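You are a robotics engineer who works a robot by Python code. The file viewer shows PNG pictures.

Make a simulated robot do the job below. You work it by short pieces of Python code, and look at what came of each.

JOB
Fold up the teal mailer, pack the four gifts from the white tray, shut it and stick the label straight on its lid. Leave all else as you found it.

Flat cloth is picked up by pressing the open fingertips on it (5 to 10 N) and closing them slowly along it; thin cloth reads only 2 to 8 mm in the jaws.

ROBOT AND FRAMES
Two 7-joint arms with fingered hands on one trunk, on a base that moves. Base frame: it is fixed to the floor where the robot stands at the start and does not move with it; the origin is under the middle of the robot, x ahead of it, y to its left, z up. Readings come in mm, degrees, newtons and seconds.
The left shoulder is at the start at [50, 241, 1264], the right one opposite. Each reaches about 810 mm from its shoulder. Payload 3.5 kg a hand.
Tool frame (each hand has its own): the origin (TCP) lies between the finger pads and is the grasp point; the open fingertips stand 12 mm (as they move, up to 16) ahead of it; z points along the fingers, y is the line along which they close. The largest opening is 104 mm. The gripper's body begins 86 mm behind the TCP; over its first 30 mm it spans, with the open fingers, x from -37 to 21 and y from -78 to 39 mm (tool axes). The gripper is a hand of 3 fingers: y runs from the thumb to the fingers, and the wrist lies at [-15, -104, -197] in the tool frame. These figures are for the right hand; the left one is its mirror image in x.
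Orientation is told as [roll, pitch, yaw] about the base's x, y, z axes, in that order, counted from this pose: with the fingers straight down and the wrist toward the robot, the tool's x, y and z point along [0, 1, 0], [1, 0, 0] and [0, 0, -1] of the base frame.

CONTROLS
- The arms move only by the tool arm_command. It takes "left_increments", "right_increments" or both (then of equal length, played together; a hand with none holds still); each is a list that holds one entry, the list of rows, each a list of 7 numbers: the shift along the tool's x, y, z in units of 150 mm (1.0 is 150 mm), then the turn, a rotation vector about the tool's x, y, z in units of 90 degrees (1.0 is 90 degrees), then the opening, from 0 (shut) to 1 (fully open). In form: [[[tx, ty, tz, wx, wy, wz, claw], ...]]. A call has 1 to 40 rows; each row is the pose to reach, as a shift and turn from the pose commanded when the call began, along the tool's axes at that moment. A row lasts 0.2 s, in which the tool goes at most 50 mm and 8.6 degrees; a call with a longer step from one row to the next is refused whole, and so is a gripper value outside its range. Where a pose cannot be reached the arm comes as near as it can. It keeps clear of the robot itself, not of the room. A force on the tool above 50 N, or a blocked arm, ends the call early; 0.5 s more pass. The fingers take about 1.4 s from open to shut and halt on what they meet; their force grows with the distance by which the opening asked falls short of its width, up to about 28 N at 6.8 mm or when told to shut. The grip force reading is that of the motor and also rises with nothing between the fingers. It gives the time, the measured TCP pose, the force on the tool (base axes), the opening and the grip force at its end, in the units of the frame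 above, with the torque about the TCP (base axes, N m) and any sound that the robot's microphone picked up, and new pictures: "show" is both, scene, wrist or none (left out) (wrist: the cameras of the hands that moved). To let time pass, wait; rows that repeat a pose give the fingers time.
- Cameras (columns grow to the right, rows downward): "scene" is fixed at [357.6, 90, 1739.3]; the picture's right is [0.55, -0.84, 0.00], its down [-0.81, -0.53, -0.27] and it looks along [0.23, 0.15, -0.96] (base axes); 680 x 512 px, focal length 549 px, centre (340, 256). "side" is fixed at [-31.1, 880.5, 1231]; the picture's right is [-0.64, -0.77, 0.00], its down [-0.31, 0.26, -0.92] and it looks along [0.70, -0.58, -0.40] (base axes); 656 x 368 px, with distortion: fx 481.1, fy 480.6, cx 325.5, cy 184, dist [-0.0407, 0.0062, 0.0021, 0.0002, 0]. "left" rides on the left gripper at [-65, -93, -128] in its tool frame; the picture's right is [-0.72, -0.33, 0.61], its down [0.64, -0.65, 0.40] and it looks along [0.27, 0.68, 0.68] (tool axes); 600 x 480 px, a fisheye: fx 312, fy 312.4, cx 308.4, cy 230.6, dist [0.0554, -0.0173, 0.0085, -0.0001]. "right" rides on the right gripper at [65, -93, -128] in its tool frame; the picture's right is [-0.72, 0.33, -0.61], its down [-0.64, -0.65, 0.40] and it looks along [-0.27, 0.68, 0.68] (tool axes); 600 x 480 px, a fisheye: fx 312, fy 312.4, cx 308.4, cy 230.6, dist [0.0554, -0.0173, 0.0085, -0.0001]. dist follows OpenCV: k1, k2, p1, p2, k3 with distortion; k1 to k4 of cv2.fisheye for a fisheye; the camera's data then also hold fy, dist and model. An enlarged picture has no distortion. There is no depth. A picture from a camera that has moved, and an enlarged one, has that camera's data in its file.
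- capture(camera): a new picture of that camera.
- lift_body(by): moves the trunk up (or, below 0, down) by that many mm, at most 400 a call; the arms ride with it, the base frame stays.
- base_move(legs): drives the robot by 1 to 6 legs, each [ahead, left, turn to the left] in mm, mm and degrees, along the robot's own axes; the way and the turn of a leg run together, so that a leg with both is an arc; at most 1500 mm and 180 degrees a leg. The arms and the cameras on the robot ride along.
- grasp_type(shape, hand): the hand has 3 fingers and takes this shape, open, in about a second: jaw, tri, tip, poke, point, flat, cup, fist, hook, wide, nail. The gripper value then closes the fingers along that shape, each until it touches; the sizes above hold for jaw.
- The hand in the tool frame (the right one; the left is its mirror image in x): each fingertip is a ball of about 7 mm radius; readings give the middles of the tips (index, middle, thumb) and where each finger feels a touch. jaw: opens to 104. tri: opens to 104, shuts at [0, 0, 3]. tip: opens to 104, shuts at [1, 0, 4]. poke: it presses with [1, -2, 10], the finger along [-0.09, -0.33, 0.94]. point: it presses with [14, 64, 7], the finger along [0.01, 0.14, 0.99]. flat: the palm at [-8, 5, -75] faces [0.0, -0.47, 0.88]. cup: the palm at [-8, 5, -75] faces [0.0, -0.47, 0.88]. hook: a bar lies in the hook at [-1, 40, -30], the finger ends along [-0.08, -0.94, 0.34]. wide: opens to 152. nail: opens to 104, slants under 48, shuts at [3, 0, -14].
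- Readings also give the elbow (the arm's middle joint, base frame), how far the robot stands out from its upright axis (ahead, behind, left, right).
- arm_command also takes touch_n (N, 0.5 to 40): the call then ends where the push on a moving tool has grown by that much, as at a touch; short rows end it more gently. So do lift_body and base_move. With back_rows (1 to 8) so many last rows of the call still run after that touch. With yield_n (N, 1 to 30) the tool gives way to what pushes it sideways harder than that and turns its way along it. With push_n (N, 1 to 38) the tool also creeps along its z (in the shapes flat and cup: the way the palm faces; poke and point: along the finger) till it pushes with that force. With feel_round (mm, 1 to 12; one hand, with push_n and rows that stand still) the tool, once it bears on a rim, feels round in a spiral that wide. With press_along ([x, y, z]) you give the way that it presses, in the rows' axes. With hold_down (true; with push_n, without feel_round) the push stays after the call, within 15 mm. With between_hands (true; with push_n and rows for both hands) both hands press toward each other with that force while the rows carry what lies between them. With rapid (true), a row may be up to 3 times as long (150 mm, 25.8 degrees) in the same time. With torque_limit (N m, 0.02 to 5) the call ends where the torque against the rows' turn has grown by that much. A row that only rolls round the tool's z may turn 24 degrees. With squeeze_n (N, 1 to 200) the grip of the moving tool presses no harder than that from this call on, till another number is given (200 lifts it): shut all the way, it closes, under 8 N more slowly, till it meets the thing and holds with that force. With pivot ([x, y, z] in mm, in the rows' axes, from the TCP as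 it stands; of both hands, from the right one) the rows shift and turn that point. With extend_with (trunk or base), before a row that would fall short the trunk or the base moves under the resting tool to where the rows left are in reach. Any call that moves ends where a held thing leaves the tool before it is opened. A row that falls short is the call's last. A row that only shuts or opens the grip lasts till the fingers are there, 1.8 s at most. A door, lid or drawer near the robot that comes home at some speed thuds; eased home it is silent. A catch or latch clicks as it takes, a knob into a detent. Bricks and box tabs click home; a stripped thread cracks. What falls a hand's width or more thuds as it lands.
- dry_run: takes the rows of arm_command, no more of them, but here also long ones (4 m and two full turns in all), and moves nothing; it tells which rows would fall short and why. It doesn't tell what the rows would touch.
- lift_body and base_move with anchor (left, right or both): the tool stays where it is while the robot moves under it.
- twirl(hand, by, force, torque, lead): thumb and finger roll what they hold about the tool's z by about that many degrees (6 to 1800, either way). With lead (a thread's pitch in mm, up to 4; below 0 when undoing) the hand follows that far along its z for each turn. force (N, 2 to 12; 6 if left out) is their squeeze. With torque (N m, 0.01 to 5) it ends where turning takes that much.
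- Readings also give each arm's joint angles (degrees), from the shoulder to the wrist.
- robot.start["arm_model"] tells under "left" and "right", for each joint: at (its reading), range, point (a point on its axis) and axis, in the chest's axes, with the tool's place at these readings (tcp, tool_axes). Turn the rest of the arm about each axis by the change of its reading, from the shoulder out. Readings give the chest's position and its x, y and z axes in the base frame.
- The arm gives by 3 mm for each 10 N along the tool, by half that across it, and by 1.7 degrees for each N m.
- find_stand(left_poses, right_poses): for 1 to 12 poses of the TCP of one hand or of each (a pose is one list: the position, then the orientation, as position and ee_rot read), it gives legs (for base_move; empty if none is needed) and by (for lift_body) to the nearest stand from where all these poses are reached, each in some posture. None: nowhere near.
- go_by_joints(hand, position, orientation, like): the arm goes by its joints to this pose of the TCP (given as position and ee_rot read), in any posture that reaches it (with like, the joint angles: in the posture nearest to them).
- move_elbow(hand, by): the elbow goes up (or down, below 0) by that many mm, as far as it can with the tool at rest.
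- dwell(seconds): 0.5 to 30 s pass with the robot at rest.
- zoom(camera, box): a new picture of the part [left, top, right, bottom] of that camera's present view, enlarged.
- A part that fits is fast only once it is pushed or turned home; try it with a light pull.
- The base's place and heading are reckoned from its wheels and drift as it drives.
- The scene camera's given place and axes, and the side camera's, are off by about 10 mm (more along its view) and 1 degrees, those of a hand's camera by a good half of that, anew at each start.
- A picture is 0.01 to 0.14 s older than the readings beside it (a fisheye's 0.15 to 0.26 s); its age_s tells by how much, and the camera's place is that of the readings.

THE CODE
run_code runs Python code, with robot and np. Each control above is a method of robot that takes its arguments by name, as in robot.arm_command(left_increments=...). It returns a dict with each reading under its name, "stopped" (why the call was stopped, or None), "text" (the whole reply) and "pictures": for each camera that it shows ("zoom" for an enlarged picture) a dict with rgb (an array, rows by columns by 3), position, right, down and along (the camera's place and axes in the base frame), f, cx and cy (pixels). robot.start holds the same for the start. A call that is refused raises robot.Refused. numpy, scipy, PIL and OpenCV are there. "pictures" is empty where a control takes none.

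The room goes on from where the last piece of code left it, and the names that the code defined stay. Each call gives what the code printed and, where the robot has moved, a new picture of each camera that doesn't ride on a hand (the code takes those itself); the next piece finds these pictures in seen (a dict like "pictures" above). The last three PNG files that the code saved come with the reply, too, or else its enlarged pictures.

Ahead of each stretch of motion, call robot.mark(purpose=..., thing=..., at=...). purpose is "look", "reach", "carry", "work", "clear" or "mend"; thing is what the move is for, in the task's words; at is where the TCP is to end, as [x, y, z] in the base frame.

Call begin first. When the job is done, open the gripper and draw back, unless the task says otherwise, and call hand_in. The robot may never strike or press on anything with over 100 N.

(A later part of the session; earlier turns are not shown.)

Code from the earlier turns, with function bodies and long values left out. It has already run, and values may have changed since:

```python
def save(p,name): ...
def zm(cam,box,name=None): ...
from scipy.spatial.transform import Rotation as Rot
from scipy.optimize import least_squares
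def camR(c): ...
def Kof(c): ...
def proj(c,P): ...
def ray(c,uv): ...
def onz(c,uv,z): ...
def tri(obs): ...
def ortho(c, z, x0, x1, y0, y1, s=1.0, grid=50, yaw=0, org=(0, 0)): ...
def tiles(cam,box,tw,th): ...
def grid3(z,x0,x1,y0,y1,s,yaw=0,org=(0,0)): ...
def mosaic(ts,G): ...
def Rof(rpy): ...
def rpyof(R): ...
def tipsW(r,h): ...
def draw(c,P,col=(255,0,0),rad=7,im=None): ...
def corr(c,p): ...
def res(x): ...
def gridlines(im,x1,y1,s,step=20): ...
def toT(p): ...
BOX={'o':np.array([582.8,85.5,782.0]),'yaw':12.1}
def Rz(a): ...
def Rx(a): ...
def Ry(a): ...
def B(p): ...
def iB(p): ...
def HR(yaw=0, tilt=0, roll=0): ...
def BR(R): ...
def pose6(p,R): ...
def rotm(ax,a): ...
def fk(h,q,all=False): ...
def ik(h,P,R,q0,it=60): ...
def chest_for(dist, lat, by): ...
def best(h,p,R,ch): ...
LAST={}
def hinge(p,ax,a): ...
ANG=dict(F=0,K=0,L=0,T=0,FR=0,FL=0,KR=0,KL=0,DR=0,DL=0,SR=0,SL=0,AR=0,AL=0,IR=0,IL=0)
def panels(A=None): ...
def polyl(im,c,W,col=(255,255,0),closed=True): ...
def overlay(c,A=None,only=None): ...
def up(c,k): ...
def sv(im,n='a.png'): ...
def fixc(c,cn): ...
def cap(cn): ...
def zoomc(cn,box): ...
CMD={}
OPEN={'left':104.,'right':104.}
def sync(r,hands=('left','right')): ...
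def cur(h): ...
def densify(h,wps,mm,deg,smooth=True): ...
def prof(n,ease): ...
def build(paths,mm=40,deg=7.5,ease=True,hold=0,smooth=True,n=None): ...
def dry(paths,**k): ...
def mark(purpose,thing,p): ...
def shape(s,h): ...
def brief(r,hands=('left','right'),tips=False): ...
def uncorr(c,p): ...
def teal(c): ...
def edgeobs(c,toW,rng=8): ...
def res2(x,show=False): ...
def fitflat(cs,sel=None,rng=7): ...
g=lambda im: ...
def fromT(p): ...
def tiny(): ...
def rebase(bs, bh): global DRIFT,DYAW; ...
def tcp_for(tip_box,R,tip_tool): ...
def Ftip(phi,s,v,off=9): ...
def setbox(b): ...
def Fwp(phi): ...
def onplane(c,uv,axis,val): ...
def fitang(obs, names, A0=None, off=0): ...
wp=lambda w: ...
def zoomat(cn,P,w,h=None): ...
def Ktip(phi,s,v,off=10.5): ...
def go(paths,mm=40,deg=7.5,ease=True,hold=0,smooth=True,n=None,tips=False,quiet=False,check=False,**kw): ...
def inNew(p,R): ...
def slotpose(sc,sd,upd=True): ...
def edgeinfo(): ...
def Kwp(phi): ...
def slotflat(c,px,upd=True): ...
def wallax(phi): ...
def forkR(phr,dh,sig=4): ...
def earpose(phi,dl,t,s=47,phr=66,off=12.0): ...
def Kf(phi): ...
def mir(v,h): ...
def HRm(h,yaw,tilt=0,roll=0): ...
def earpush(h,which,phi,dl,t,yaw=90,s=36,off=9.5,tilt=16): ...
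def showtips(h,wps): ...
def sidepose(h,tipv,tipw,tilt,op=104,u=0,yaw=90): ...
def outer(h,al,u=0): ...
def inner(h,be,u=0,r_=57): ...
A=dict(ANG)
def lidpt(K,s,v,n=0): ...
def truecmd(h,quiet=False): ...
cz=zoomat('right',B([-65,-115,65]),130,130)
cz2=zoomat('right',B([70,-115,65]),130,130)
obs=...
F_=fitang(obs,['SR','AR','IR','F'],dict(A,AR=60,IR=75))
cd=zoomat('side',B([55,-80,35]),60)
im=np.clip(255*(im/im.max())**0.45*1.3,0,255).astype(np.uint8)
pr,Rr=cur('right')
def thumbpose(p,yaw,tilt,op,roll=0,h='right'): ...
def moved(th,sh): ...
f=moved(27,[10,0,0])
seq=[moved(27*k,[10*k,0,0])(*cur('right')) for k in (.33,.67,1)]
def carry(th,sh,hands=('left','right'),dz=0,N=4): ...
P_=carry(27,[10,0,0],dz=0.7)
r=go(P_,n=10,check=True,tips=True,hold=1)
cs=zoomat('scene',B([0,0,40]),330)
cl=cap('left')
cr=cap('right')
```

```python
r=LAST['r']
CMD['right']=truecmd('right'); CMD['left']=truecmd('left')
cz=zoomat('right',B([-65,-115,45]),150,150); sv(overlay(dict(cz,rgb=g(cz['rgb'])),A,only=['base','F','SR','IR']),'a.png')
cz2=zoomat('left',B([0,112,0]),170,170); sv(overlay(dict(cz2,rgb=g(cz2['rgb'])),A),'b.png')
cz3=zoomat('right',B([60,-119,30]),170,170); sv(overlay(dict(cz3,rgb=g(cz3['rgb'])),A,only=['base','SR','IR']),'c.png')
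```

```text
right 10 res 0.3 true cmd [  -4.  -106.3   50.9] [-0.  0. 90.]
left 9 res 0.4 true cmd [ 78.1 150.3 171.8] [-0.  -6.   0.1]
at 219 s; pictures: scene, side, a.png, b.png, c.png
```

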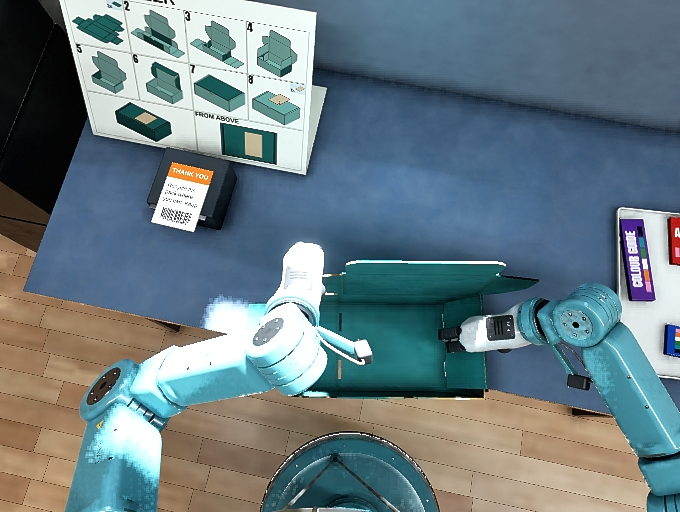

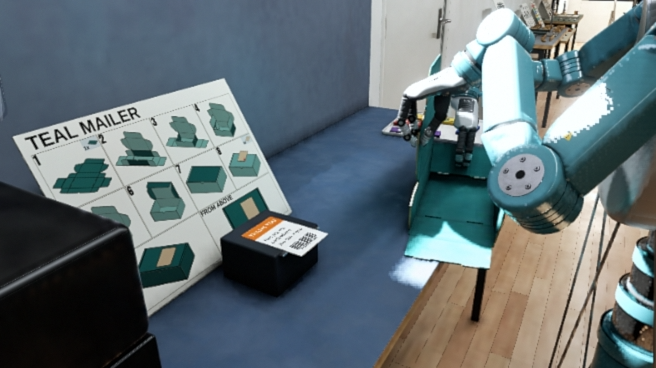

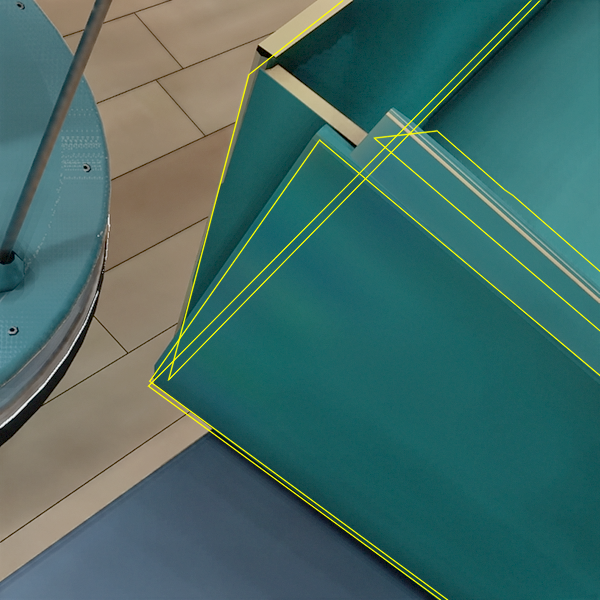

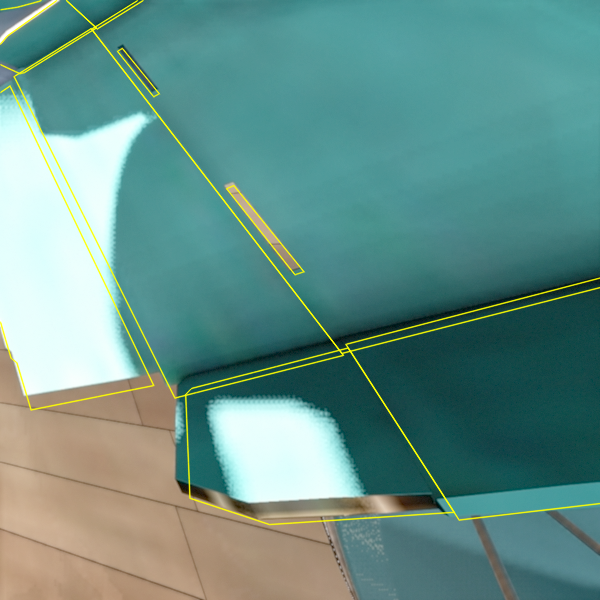

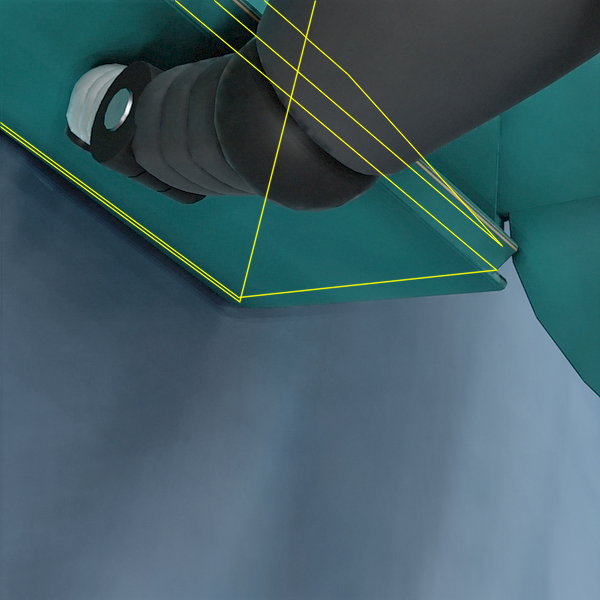

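```python
BOX['o']=B([-2,0,0]); BOX['yaw']-=1.0
def thy(op): return -(op/2+np.interp(op,[0,35,78,104],[7.5,6.5,8.4,8.2]))
def thumbpose(p,yaw,tilt,op,roll=0,h='right'):
    R=HRm(h,yaw,tilt,roll); t=np.array([0,thy(op),np.interp(op,[0,78,104],[3,3.4,2.4])]); return (np.array(p,float)-R@t,R,op)
brief(LAST['r'],['right'],True)
wt=[thumbpose([-3,-131,55],91,0,48),thumbpose([-6,-131,62],92,0,66),thumbpose([-9,-130.5,69],94,0,82),thumbpose([-11,-129.5,74],96,0,90)]
mark('work','right side wall of the mailer, thumb onto its top',wt[-1][0])
r=go({'right':wt},n=9,hold=1,check=True,tips=True); brief(r,['left'])
cz=zoomat('right',B([-25,-115,65]),260,220); sv(overlay(dict(cz,rgb=g(cz['rgb'])),dict(A,IR=55),only=['base','F','SR','IR']),'a.png')
cs=zoomat('scene',B([0,-100,60]),130,120); sv(g(cs['rgb']),'b.png')
```

```text
t 219.3 stopped: None
  right box [  -0.  -106.6   52.5] rpy [-0.2 -0.4 90.9] F [1.1 4.1 2.8] M [ 79. -25. -20.] w 39.3 g 5.0 q [ 45.  29. -47.  92.  79. -81. -61.] elb [-235. -333.  220.]
    tips [ -6.  -79.2  49. ] [ 10.1 -77.8  50. ] [  -1.  -130.7   50. ]
  extra {'left_touch': [[-4.5, 0.5, 3.9], [11.7, -0.5, 3.2], [-0.4, -3.3, 2.8]], 'right_touch': [[6.3, 22.7, 6.9], [-8.6, 26.0, 10.7], [0.5, -16.5, 1.7]], 'stops so far': '1, the hardest at 50 N'}
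t 222.4 stopped: None
  right box [-16.4 -77.3  76.6] rpy [ 0.  -0.1 95.6] F [ 0.2 -1.3 -0.6] M [16. 25. 10.] w 89.5 g 0.0 q [ 47.  28. -49.  98.  79. -84. -57.] elb [-227. -325.  223.]
    tips [-26.9 -26.9  72.8] [-10.5 -23.1  72.2] [ -10.8 -129.4   74. ]
  extra {'left_touch': [[-5.2, -0.9, 3.4], [10.8, 0.1, 3.1], [-0.4, -3.0, 2.9]], 'right_touch': [None, None, [-1.6, -44.2, 2.6]], 'stops so far': '1, the hardest at 50 N'}
t 222.4 stopped: None
  left box [ 76.7 152.4 173.3] rpy [-0.1 -6.2  0.9] F [-0.2  0.   1. ] M [ 14.   3. -10.] w 0.1 g 14.0 q [  38.   27.  -41.  134.    6. -113.   58.] elb [-100.  389.  201.]
  extra {'left_touch': [[-5.2, -0.9, 3.4], [10.8, 0.1, 3.1], [-0.4, -3.0, 2.9]], 'right_touch': [None, None, [-1.6, -44.2, 2.6]], 'stops so far': '1, the hardest at 50 N'}
at 222 s; pictures: scene, side, a.png, b.png
```

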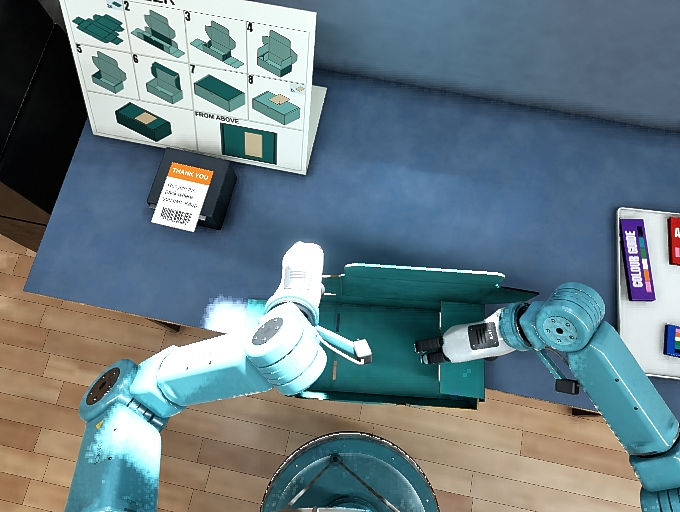

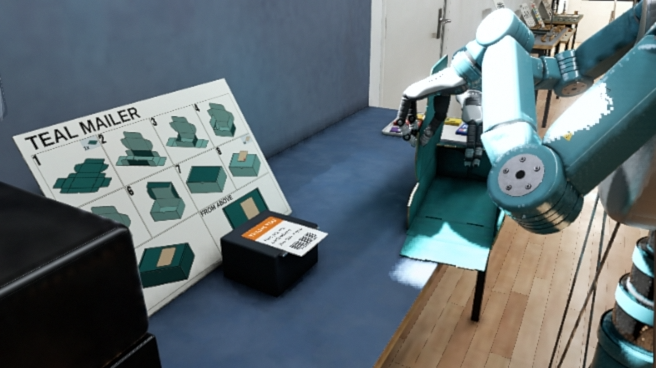

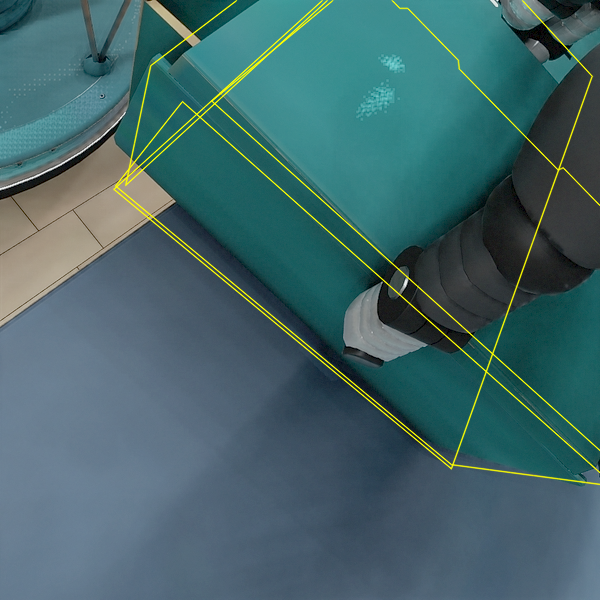

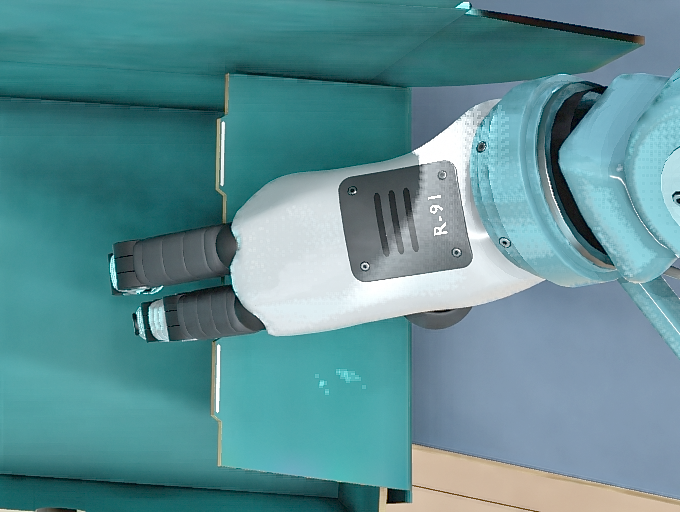

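```python
z1=zoomat('left',B([0,112,0]),200,200); sv(overlay(dict(z1,rgb=g(z1['rgb'])),A,only=['slotL40','slotL-40']),'a.png')
z2=zoomat('right',B([-85,-115,45]),120,120); sv(g(z2['rgb']),'b.png')
z3=zoomat('right',B([70,-119,35]),170,170); sv(g(z3['rgb']),'c.png')
```

```text
at 222 s; pictures: a.png, b.png, c.png
```

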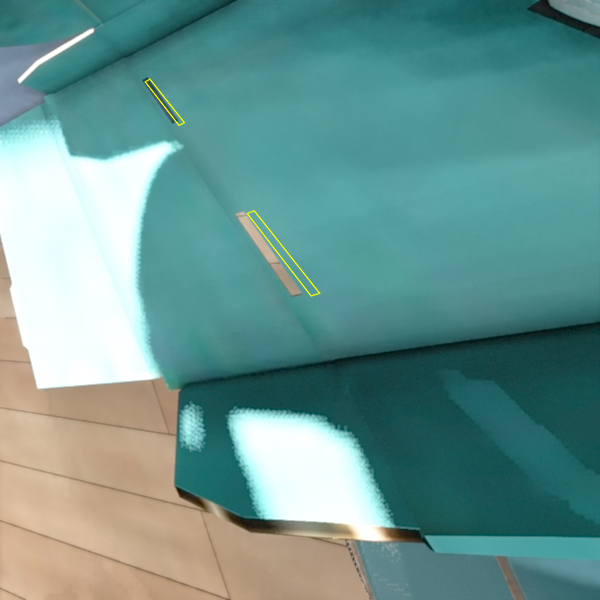

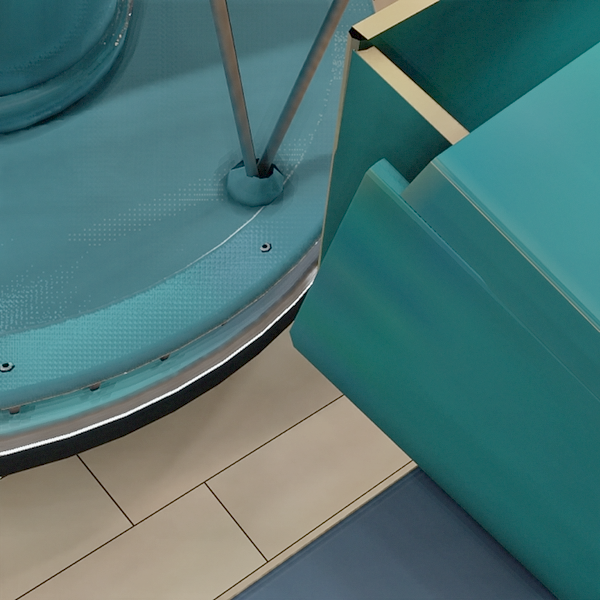

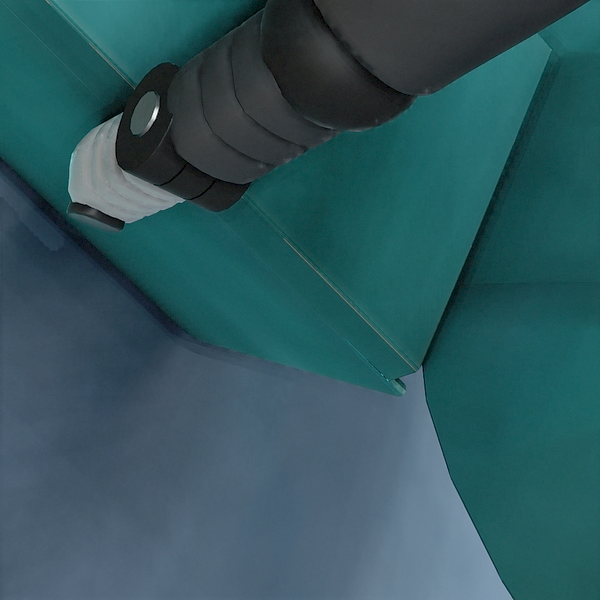

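```python
def fit6(obs,names,A0,free=(0,1,2,3,4,5),upd=False):
    def f(x):
        y=np.zeros(6); y[list(free)]=x[:len(free)]; R=Rot.from_rotvec(np.radians(y[3:])).as_matrix()
        A_=dict(A0); A_.update(dict(zip(names,x[len(free):]))); PN=panels(A_); r=[]
        for c,px,pan,q in obs:
            o,d=ray(c,px)
            P=lambda q:B(R@(PN['_'+pan]@np.array([q[0],q[1],q[2] if len(q)>2 else -1.5,1]))[:3]+y[:3])
            if np.ndim(q)==1: r+=list(np.cross(P(q)-o,d))
            else:
                a,b_=P(q[0]),P(q[1]); n=np.cross(b_-a,d); r.append((a-o)@n/np.linalg.norm(n))
        return np.array(r)
    s=least_squares(f,[0]*len(free)+[dict(ANG,**A0)[n] for n in names]); y=np.zeros(6); y[list(free)]=s.x[:len(free)]
    print('d',y.round(1),{k:round(float(v),1) for k,v in zip(names,s.x[len(free):])},'res max',np.abs(s.fun).max().round(1),'rms',np.sqrt((s.fun**2).mean()).round(2))
    if upd: BOX['o']=B([y[0],y[1],0]); BOX['yaw']+=y[5]
    return y,dict(zip(names,s.x[len(free):]))
obs=[(z1,(162,101),'base',(40,112,0)),(z1,(268,253),'base',(-40,112,0)),(z1,(37,386),'IL',(-71,273.5,0)),
 (z2,(296,338),'SR',(-78,-120,-3)),(z2,(376,165),'SR',(-78,-194)),(z2,(435,160),'IR',(-73.5,-201,-3)),(z2,(355,32),'F',(-151.5,-115.5)),
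 (z3,(190,336),'SR',(78,-120,-3)),(z3,(402,388),'SR',(78,-194)),(z3,(420,369),'IR',(73.5,-201,-3)),(z3,(551,48),'IR',(71,-273.5,-3)),
 (cs,(221,466),'IR',(-71,-273.5)),(cs,(228,74),'IR',(71,-273.5)),(cs,(410,502),'SR',(-78,-194))]
y,F_=fit6(obs,['SR','AR','IR','F'],dict(A,AR=35,IR=45))
y,F_=fit6(obs,['SR','AR','IR','F'],dict(A,AR=35,IR=45),free=(0,1,5))
```

```text
d [-5.3  6.1  0.5 -0.5  0.5 -3.2] {'SR': 84.1, 'AR': 28.8, 'IR': 51.0, 'F': 78.9} res max 2.6 rms 0.97
d [-4.9  6.3  0.   0.   0.  -3.2] {'SR': 84.7, 'AR': 27.7, 'IR': 51.1, 'F': 78.7} res max 2.9 rms 1.06
at 222 s; pictures: none, as the robot has not moved
```

```python
y,F_=fit6(obs,['SR','AR','IR','F'],dict(A,AR=35,IR=45),free=(0,1,5),upd=True); A.update(F_)
brief(LAST['r'],tips=True); pl,Rl=cur('left'); print(pl,rpyof(Rl))
tu=iB(tipsW(LAST['r'],'right')[2]); print(tu)
u0=tu[0]
wt=[thumbpose([u0,v,w],yw,0,90) for v,w,yw in ((-131,78,101),(-126,82,103),(-121.5,84.5,105),(-117,85.5,107),(-115,84,109))]
mark('work','right side wall of the mailer, thumb onto its top',wt[-1][0])
r=go({'right':wt,'left':[(pl+[3,0,-1.5],Rl)]},n=7,hold=2,check=True,tips=True)
z2=zoomat('right',B([-45,-115,65]),300,260); sv(g(z2['rgb']),'a.png')
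cs=zoomat('scene',B([0,-100,60]),150,130); sv(overlay(dict(cs,rgb=g(cs['rgb'])),dict(A,SR=90,AR=50,IR=52),only=['base','F','SR','IR','K']),'b.png')
```

```text
d [-4.9  6.3  0.   0.   0.  -3.2] {'SR': 84.7, 'AR': 27.7, 'IR': 51.1, 'F': 78.7} res max 2.9 rms 1.06
t 222.4 stopped: None
  left box [ 73.4 150.3 173.3] rpy [-0.1 -6.2  4.1] F [-0.2  0.   1. ] M [ 14.   4. -10.] w 0.1 g 14.0 q [  38.   27.  -41.  134.    6. -113.   58.] elb [-117.  377.  201.]
    tips [ 78.4 145.2 169.9] [ 79.1 160.9 171.3] [ 65.  151.3 169.7]
  right box [ -6.9 -84.1  76.6] rpy [ 0.  -0.1 98.8] F [ 0.3 -1.3 -0.6] M [14. 26. 10.] w 89.5 g 0.0 q [ 47.  28. -49.  98.  79. -84. -57.] elb [-203. -343.  223.]
    tips [-20.2 -34.4  72.8] [ -4.  -29.7  72.2] [   1.7 -135.8   74. ]
  extra {'left_touch': [[-5.2, -0.9, 3.4], [10.8, 0.1, 3.1], [-0.4, -3.0, 2.9]], 'right_touch': [None, None, [-1.6, -44.2, 2.6]], 'stops so far': '1, the hardest at 50 N'}
[ 74.1 149.7 171.8] [-0.  -6.   4.3]
[   1.7 -135.8   74. ]
t 224.7 stopped: None
  right box [-15.6 -64.9  89.7] rpy [ -0.2   0.4 108.6] F [-1.  -1.8  3.5] M [-154.  -53.  -40.] w 90.0 g 0.0 q [ 50.  24. -52.  97.  81. -89. -62.] elb [-185. -329.  229.]
    tips [-37.1 -18.1  85.4] [-22.  -10.8  84.9] [   0.8 -115.7   86.8]
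  left box [ 77.  149.1 172.8] rpy [-0.3 -6.1  4. ] F [ 0.1 -0.7  7.1] M [-14.  -4.   0.] w 0.1 g 13.8 q [  38.   27.  -41.  133.    6. -112.   58.] elb [-117.  377.  201.]
    tips [ 82.1 144.  169.4] [ 82.8 159.6 170.7] [ 68.7 150.1 169.2]
  extra {'left_mean force': [0.27, -0.33, 6.57], 'left_touch': [[-4.2, -1.2, 4.4], [10.7, 1.2, 2.2], [-0.1, -3.3, 2.3]], 'right_mean force': [1.42, -2.62, 2.62], 'right_touch': [None, None, [-0.3, -52.1, 8.6]], 'stops so far': '1, the hardest at 50 N'}
at 225 s; pictures: scene, side, a.png, b.png
```

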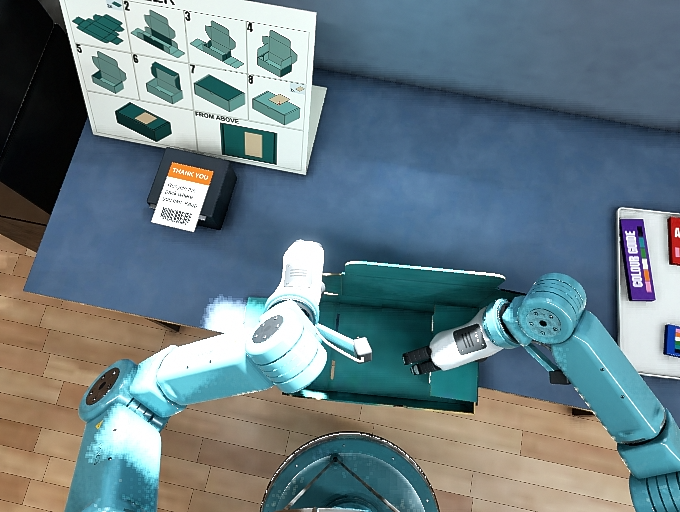

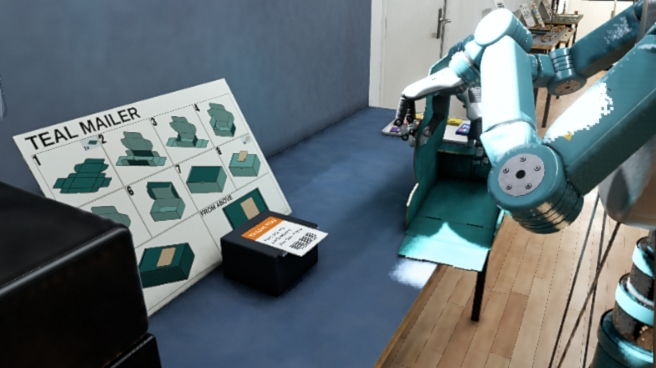

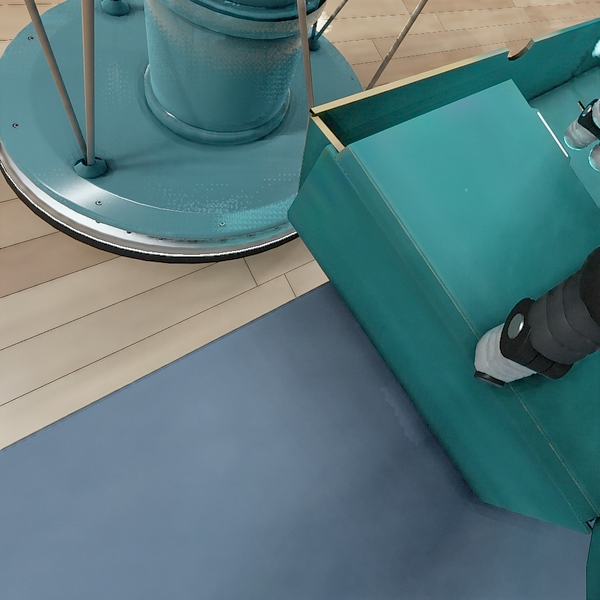

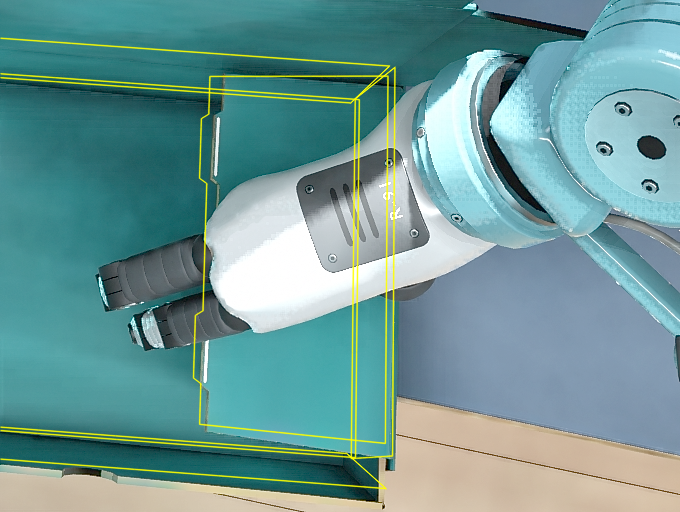

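```python
z1=zoomat('left',B([0,112,0]),200,200); sv(overlay(dict(z1,rgb=g(z1['rgb'])),A,only=['slotL40','slotL-40']),'a.png')
obs=[(z2,(290,215),'SR',(-78,-120,-3)),(z2,(329,146),'SR',(-78,-194)),(z2,(346,147),'IR',(-73.5,-201,-3)),(z2,(312,111),'F',(-151.5,-115.5)),(z2,(511,80),'IR',(-71,-273.5,-3)),
 (z2,(484,503),'SR',(78,-120,-3)),(z2,(590,531),'SR',(78,-194)),
 (cs,(208,431),'IR',(-71,-273.5)),(cs,(223,75),'IR',(71,-273.5)),(cs,(394,456),'SR',(-78,-194)),(cs,(383,506),'F',(-151.5,-115.5))]
y,F_=fit6(obs,['SR','AR','IR','F'],dict(A,AR=35,IR=45))
y,F_=fit6(obs,['SR','AR','IR','F'],dict(A,AR=35,IR=45),free=(0,1,5))
```

```text
d [-3.7  4.   6.   1.8  1.4 -0.6] {'SR': 90.4, 'AR': 13.8, 'IR': 72.5, 'F': 77.8} res max 3.3 rms 1.0
d [-2.6  3.4  0.   0.   0.  -0.7] {'SR': 89.3, 'AR': 19.7, 'IR': 62.6, 'F': 77.8} res max 4.6 rms 1.31
at 225 s; pictures: a.png
```

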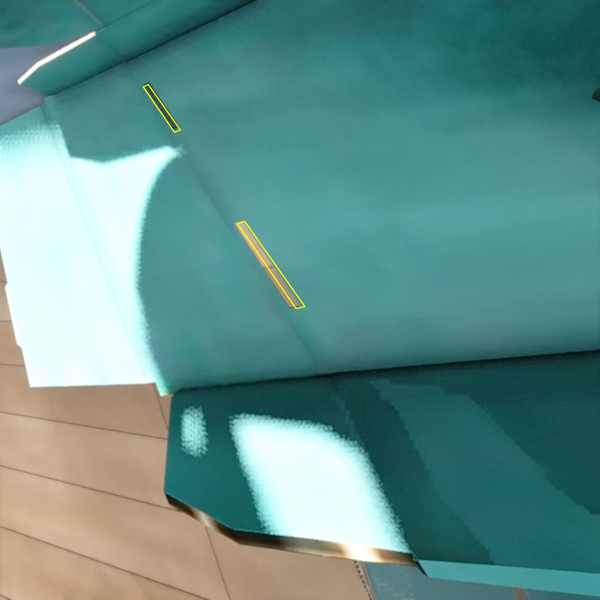

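```python
BOX['o']=B([-2,2.7,0]); BOX['yaw']-=0.8
pr,Rr=cur('right'); tc=pr+Rr@np.array([0,thy(90),2.9]); tu=iB(tipsW(LAST['r'],'right')[2]); print(tc,tu,rpyof(Rr))
T0=np.array([tu[0],-117.5,83.])
wt=[thumbpose(T0,yw,tl,op,ro) for yw,tl,ro,op in ((125,1,-4,97),(145,2.5,-8,104),(166,2,-12,104),(172,-5,-12,104),(172,-12.5,-12,104))]
for p,R,op in wt: print((p+R@[6,59,3]).round(),(p+R@[-11,59,4]).round(),'wrist',(p+R@[-15,-104,-197]).round(),'cam',(p+R@[65,-93,-128]).round())
mark('reach','front wall of the mailer',wt[-1][0])
r=go({'right':wt},deg=6,hold=1,check=True,tips=True); brief(r,['left'])
z2=cap('right'); sv(g(z2['rgb']),'a.png')
cs=zoomat('scene',B([-10,-80,60]),190,160); sv(overlay(dict(cs,rgb=g(cs['rgb'])),dict(A,SR=90,AR=40,IR=52,F=78),only=['base','F','SR','IR','K']),'b.png')
cd=zoomat('side',B([-10,-100,60]),120); sv(g(cd['rgb']),'c.png')
```

```text
[   5.3 -117.6   84. ] [   4.5 -118.4   86.8] [  0.    0.  109.8]
[-67. -26.  84.] [-53. -16.  84.] wrist [  34. -158.  282.] cam [ -34. -191.  208.]
[-97. -55.  87.] [-87. -41.  88.] wrist [  40. -158.  280.] cam [ -11. -207.  202.]
[-113.  -95.   85.] [-109.  -79.   88.] wrist [  47. -155.  280.] cam [  19. -214.  196.]
[-114. -105.   71.] [-111.  -88.   74.] wrist [  27. -148.  284.] cam [  13. -211.  199.]
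[-111. -102.   56.] [-108.  -85.   59.] wrist [   0. -145.  286.] cam [  -5. -209.  201.]
t 228.2 stopped: None
  right box [ -53.8 -106.8   74.2] rpy [-12.5  12.7 169.2] F [-1.3 -1.9  4.6] M [ -28. -245. -160.] w 93.9 g 0.1 q [  60.   32.  -70.  106.   87.  -95. -114.] elb [-167. -369.  271.]
    tips [-108.1 -101.7   57.8] [-107.5  -84.7   59.8] [   1.2 -117.8   85.3]
  extra {'left_touch': [[-4.9, -1.1, 4.3], [11.4, 0.4, 3.0], [0.0, -2.4, 3.2]], 'right_touch': [None, None, [1.1, -56.6, 6.2]], 'stops so far': '1, the hardest at 50 N'}
t 228.2 stopped: None
  left box [ 76.9 147.7 172.8] rpy [-0.2 -6.1  4.8] F [-0.5  0.7  5.8] M [ 18.  13. -30.] w 0.1 g 13.8 q [  38.   28.  -41.  133.    6. -112.   58.] elb [-120.  373.  201.]
  extra {'left_touch': [[-4.9, -1.1, 4.3], [11.4, 0.4, 3.0], [0.0, -2.4, 3.2]], 'right_touch': [None, None, [1.1, -56.6, 6.2]], 'stops so far': '1, the hardest at 50 N'}
at 229 s; pictures: scene, side, a.png, b.png, c.png
```

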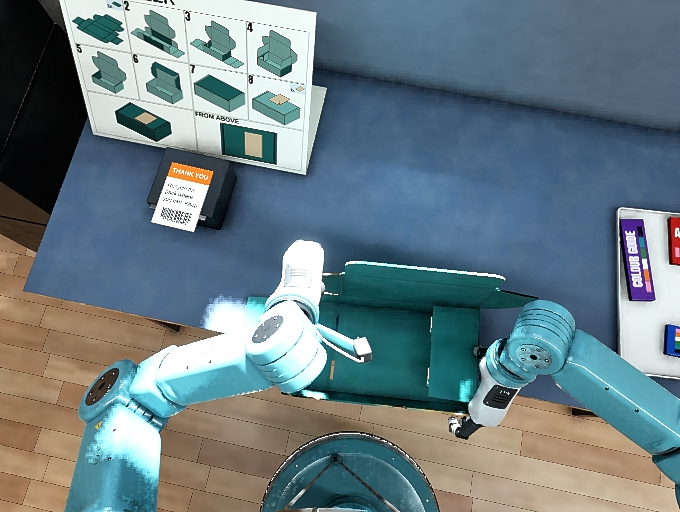

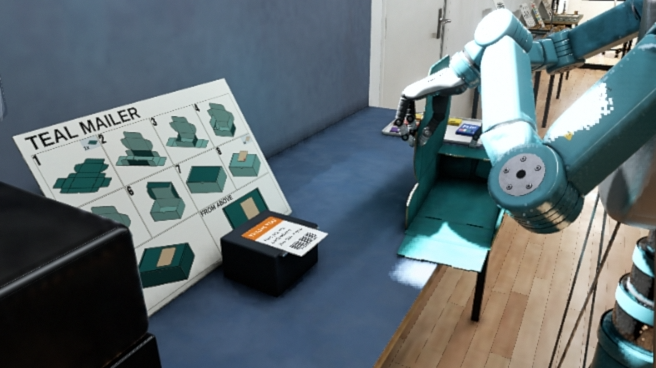

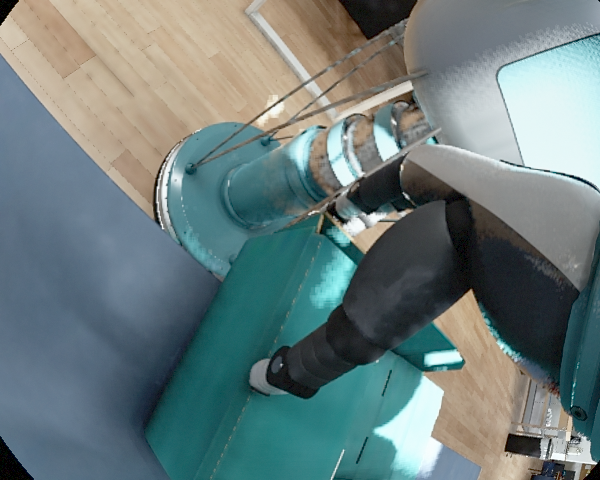

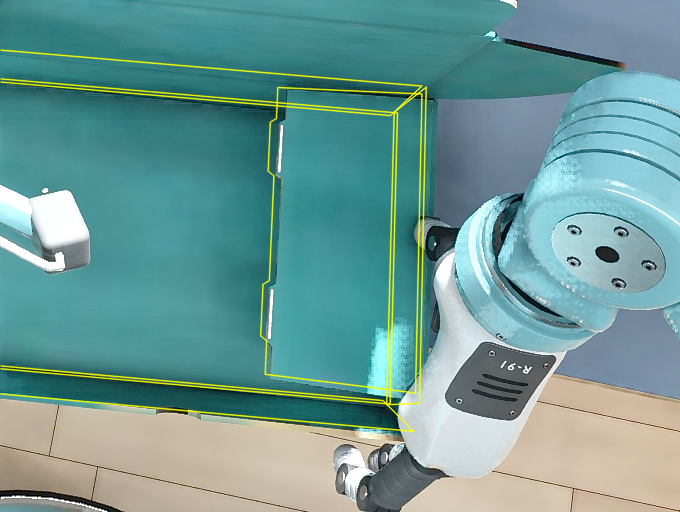

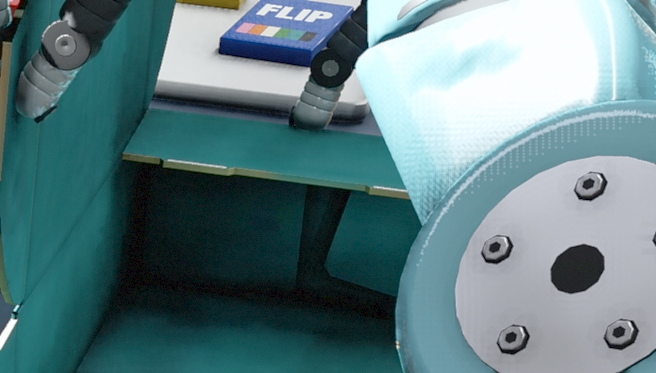

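```python
r=robot.dry_run(right_increments=[[[0,0,0,0,0,0,1.0]]]); print(r['text'])
OPEN['right']=94.
T0=np.array([1.0,-117.5,83.])
wt=[thumbpose(T0,172,-12.5,op,-12) for op in (88,81)]+[thumbpose(T0+[0,0,-1],172,-13.5,74,-12)]
mark('work','front wall of the mailer, pulled upright',wt[-1][0])
r=go({'right':wt},n=5,ease=False,hold=2,check=True,tips=True,squeeze_n=8); brief(r,['left'])
z2=zoomat('right',B([-75,-115,65]),150,150); sv(g(z2['rgb']),'a.png')
cs=zoomat('scene',B([-10,-80,60]),190,160); sv(overlay(dict(cs,rgb=g(cs['rgb'])),dict(A,SR=90,AR=60,IR=52,F=88),only=['base','F','SR','IR','K']),'b.png')
cd=zoomat('side',B([-10,-100,60]),120); sv(g(cd['rgb']),'c.png')
```

```text
every row is in reach
right fingertips at the last pose, as now bent (base frame): [[444.0, -86.0, 840.0], [437.0, -71.0, 842.0], [547.0, -48.0, 867.0]]
t 233.5 stopped: None
  right box [ -43.8 -109.5   77.7] rpy [-12.6  13.9 168.9] F [ 0.7 -0.7  6.9] M [ -31. -380.  -70.] w 83.6 g 7.3 q [  61.   32.  -70.  105.   86.  -95. -114.] elb [-164. -369.  274.]
    tips [ -89.6 -105.1   59.1] [-87.8 -89.6  64.5] [   1.1 -117.2   85.7]
  extra {'left_mean force': [0.19, 0.0, 6.2], 'left_touch': [[-4.4, -1.2, 4.1], [10.8, 1.5, 2.9], [-0.1, -2.9, 3.1]], 'right_mean force': [-0.18, -1.46, 8.4], 'right_touch': [None, [-11.9, 43.4, 5.4], [-2.6, -48.7, 10.6]], 'stops so far': '1, the hardest at 50 N'}
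t 233.5 stopped: None
  left box [ 76.8 147.8 172.7] rpy [-0.3 -6.1  4.8] F [ 0.2 -0.   5.7] M [-22.   1.   0.] w 0.1 g 14.7 q [  38.   28.  -41.  133.    6. -112.   58.] elb [-120.  373.  201.]
  extra {'left_mean force': [0.19, 0.0, 6.2], 'left_touch': [[-4.4, -1.2, 4.1], [10.8, 1.5, 2.9], [-0.1, -2.9, 3.1]], 'right_mean force': [-0.18, -1.46, 8.4], 'right_touch': [None, [-11.9, 43.4, 5.4], [-2.6, -48.7, 10.6]], 'stops so far': '1, the hardest at 50 N'}
at 234 s; pictures: scene, side, a.png, b.png, c.png
```

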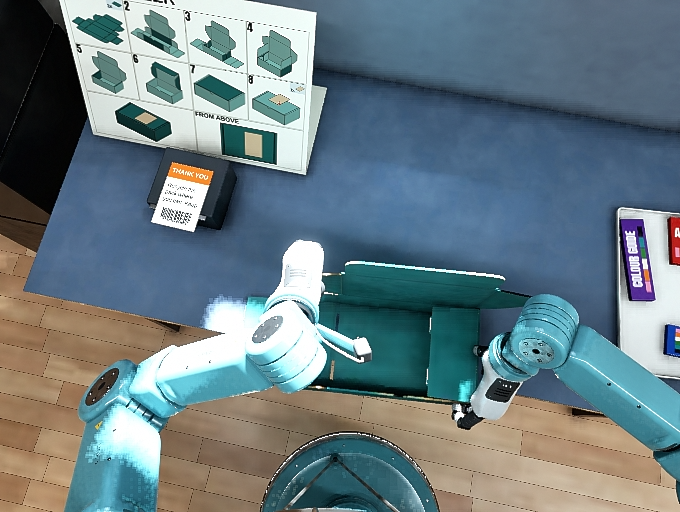

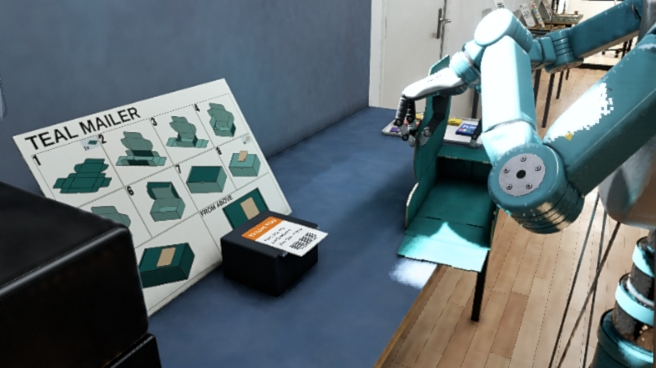

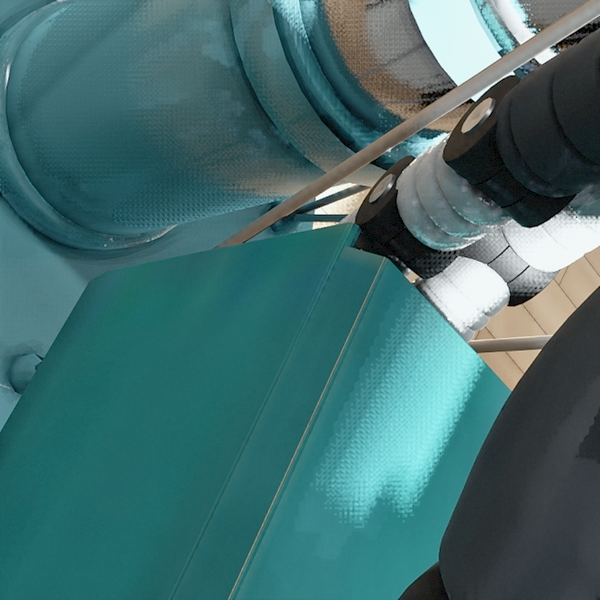

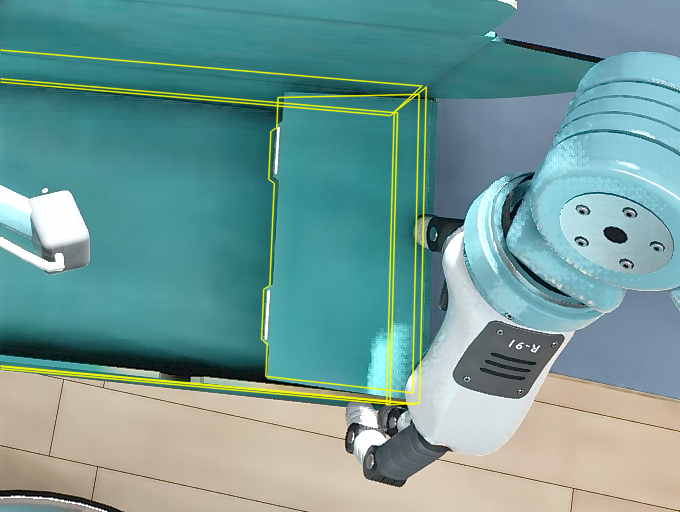

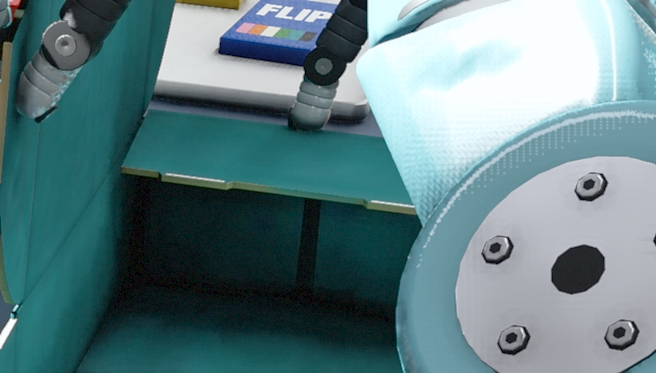

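```python
mark('work','right side wall of the mailer, top pressed down',cur('right')[0]+[2,2,-8])
r=go({'right':[(None,None,None)]},n=6,ease=False,push_n=24,hold_down=True,tips=True); brief(r,['left'])
z2=zoomat('right',B([-35,-115,65]),260,260); sv(g(z2['rgb']),'a.png')
cs=zoomat('scene',B([-10,-80,60]),190,160); sv(overlay(dict(cs,rgb=g(cs['rgb'])),dict(A,SR=90,AR=80,IR=52,F=90),only=['base','F','SR','IR','K']),'b.png')
cd=zoomat('side',B([-10,-100,60]),120); sv(g(cd['rgb']),'c.png')
```

```text
t 234.9 stopped: None
  right box [ -44.  -108.2   75.8] rpy [-12.6  14.7 168.8] F [-7.9 -5.5 20.8] M [-148. -815. -150.] w 77.8 g 8.0 q [  61.   32.  -70.  105.   85.  -94. -114.] elb [-168. -369.  273.]
    tips [ -86.6 -105.    57.9] [-86.1 -88.   62.6] [   0.4 -115.    85. ]
  extra {'left_mean force': [0.23, 0.39, 5.21], 'left_touch': [[-4.7, -1.1, 4.5], [11.3, 0.7, 3.0], [-0.3, -3.1, 2.6]], 'right_mean force': [-3.11, -6.44, 18.01], 'right_still pressing with': 24, 'right_touch': [[6.2, 41.2, 6.1], [-12.9, 42.7, 5.3], [-0.1, -51.6, 9.6]], 'stops so far': '1, the hardest at 50 N'}
t 234.9 stopped: None
  left box [ 75.3 147.6 172.9] rpy [-0.2 -6.2  4.9] F [-0.4  0.2  5.6] M [-14. -27.  40.] w 0.1 g 13.5 q [  38.   28.  -41.  133.    6. -112.   58.] elb [-120.  373.  196.]
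  extra {'left_mean force': [0.23, 0.39, 5.21], 'left_touch': [[-4.7, -1.1, 4.5], [11.3, 0.7, 3.0], [-0.3, -3.1, 2.6]], 'right_mean force': [-3.11, -6.44, 18.01], 'right_still pressing with': 24, 'right_touch': [[6.2, 41.2, 6.1], [-12.9, 42.7, 5.3], [-0.1, -51.6, 9.6]], 'stops so far': '1, the hardest at 50 N'}
at 235 s; pictures: scene, side, a.png, b.png, c.png
```

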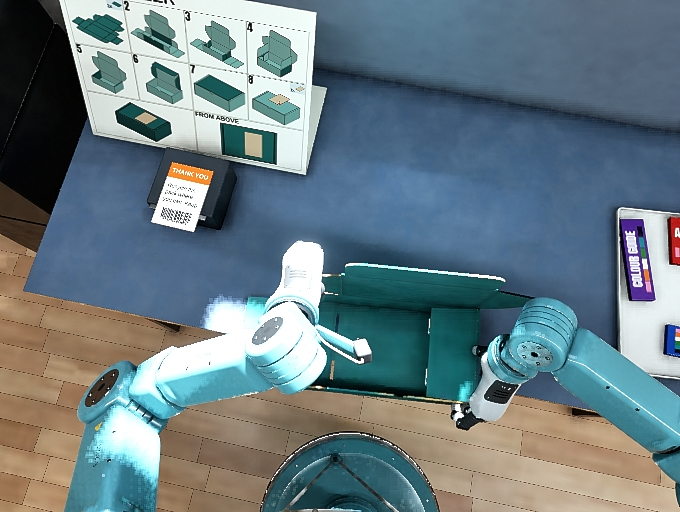

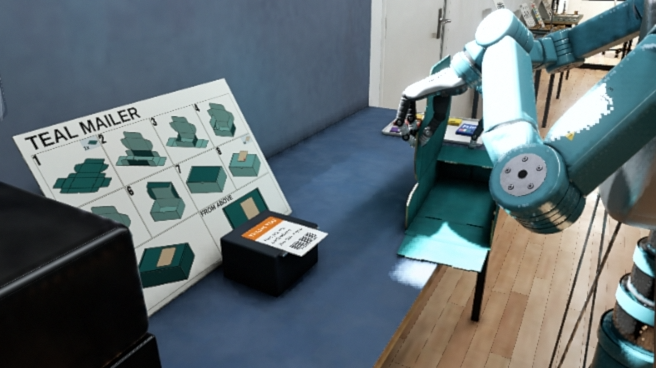

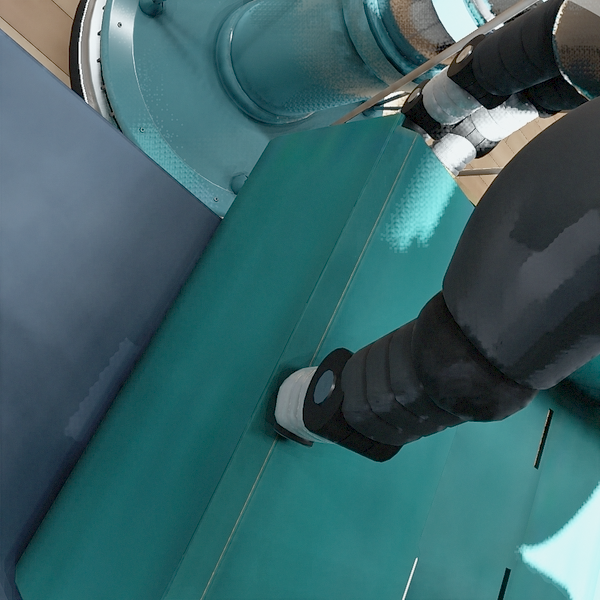

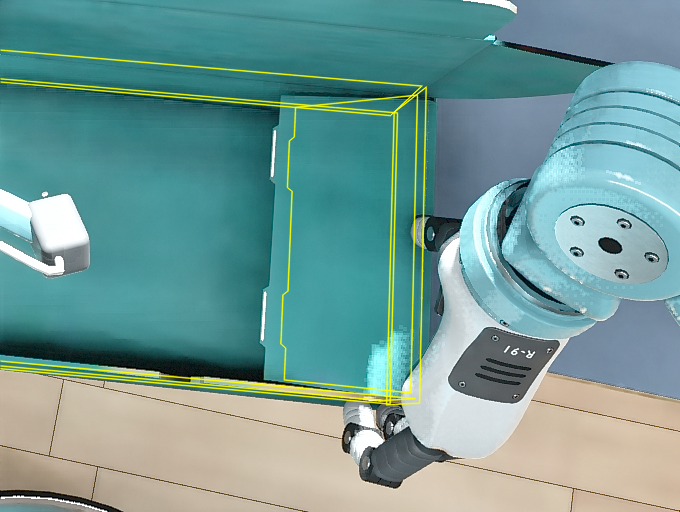

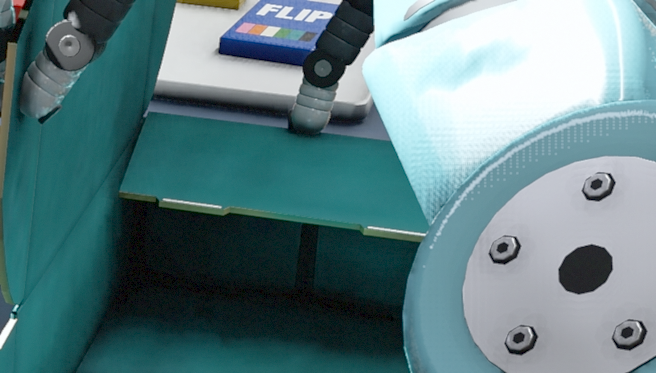

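```python
r=go({'right':[(None,None,None)]},n=7,ease=False,push_n=34,hold_down=True,tips=True); brief(r,['left'])
z2=zoomat('right',B([-35,-115,65]),260,260); sv(g(z2['rgb']),'a.png')
cs=zoomat('scene',B([-10,-80,60]),190,160); sv(overlay(dict(cs,rgb=g(cs['rgb'])),dict(A,SR=90,AR=80,IR=52,F=90),only=['base','F','SR','IR','K']),'b.png')
cd=zoomat('side',B([-10,-100,60]),120); sv(overlay(dict(cd,rgb=g(cd['rgb'])),dict(A,SR=90,AR=80,IR=52,F=90,KR=90),only=['base','IR','KR']),'c.png')
```

```text
t 236.6 stopped: None
  right box [ -43.8 -108.2   73.8] rpy [-12.6  15.2 168.7] F [-12.6  -7.1  31.6] M [ -124. -1133.  -170.] w 77.4 g 8.1 q [  60.   32.  -70.  106.   85.  -94. -114.] elb [-169. -366.  271.]
    tips [ -86.2 -104.9   55.5] [-85.9 -88.1  60.4] [   0.5 -115.1   83.4]
  extra {'left_mean force': [0.22, 0.61, 4.42], 'left_touch': [[-5.1, -0.8, 4.1], [11.1, 1.1, 2.7], [-0.1, -3.3, 2.9]], 'right_mean force': [-6.87, -11.22, 29.02], 'right_still pressing with': 34, 'right_touch': [[5.6, 40.9, 5.4], [-12.4, 42.0, 4.8], [0.8, -50.4, 10.4]], 'stops so far': '1, the hardest at 50 N'}
t 236.6 stopped: None
  left box [ 75.1 146.8 173. ] rpy [-0.2 -6.2  4.9] F [ 0.7 -0.5  4.3] M [-27.  14.  30.] w 0.1 g 14.5 q [  38.   28.  -41.  133.    6. -112.   58.] elb [-120.  373.  196.]
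  extra {'left_mean force': [0.22, 0.61, 4.42], 'left_touch': [[-5.1, -0.8, 4.1], [11.1, 1.1, 2.7], [-0.1, -3.3, 2.9]], 'right_mean force': [-6.87, -11.22, 29.02], 'right_still pressing with': 34, 'right_touch': [[5.6, 40.9, 5.4], [-12.4, 42.0, 4.8], [0.8, -50.4, 10.4]], 'stops so far': '1, the hardest at 50 N'}
at 237 s; pictures: scene, side, a.png, b.png, c.png
```

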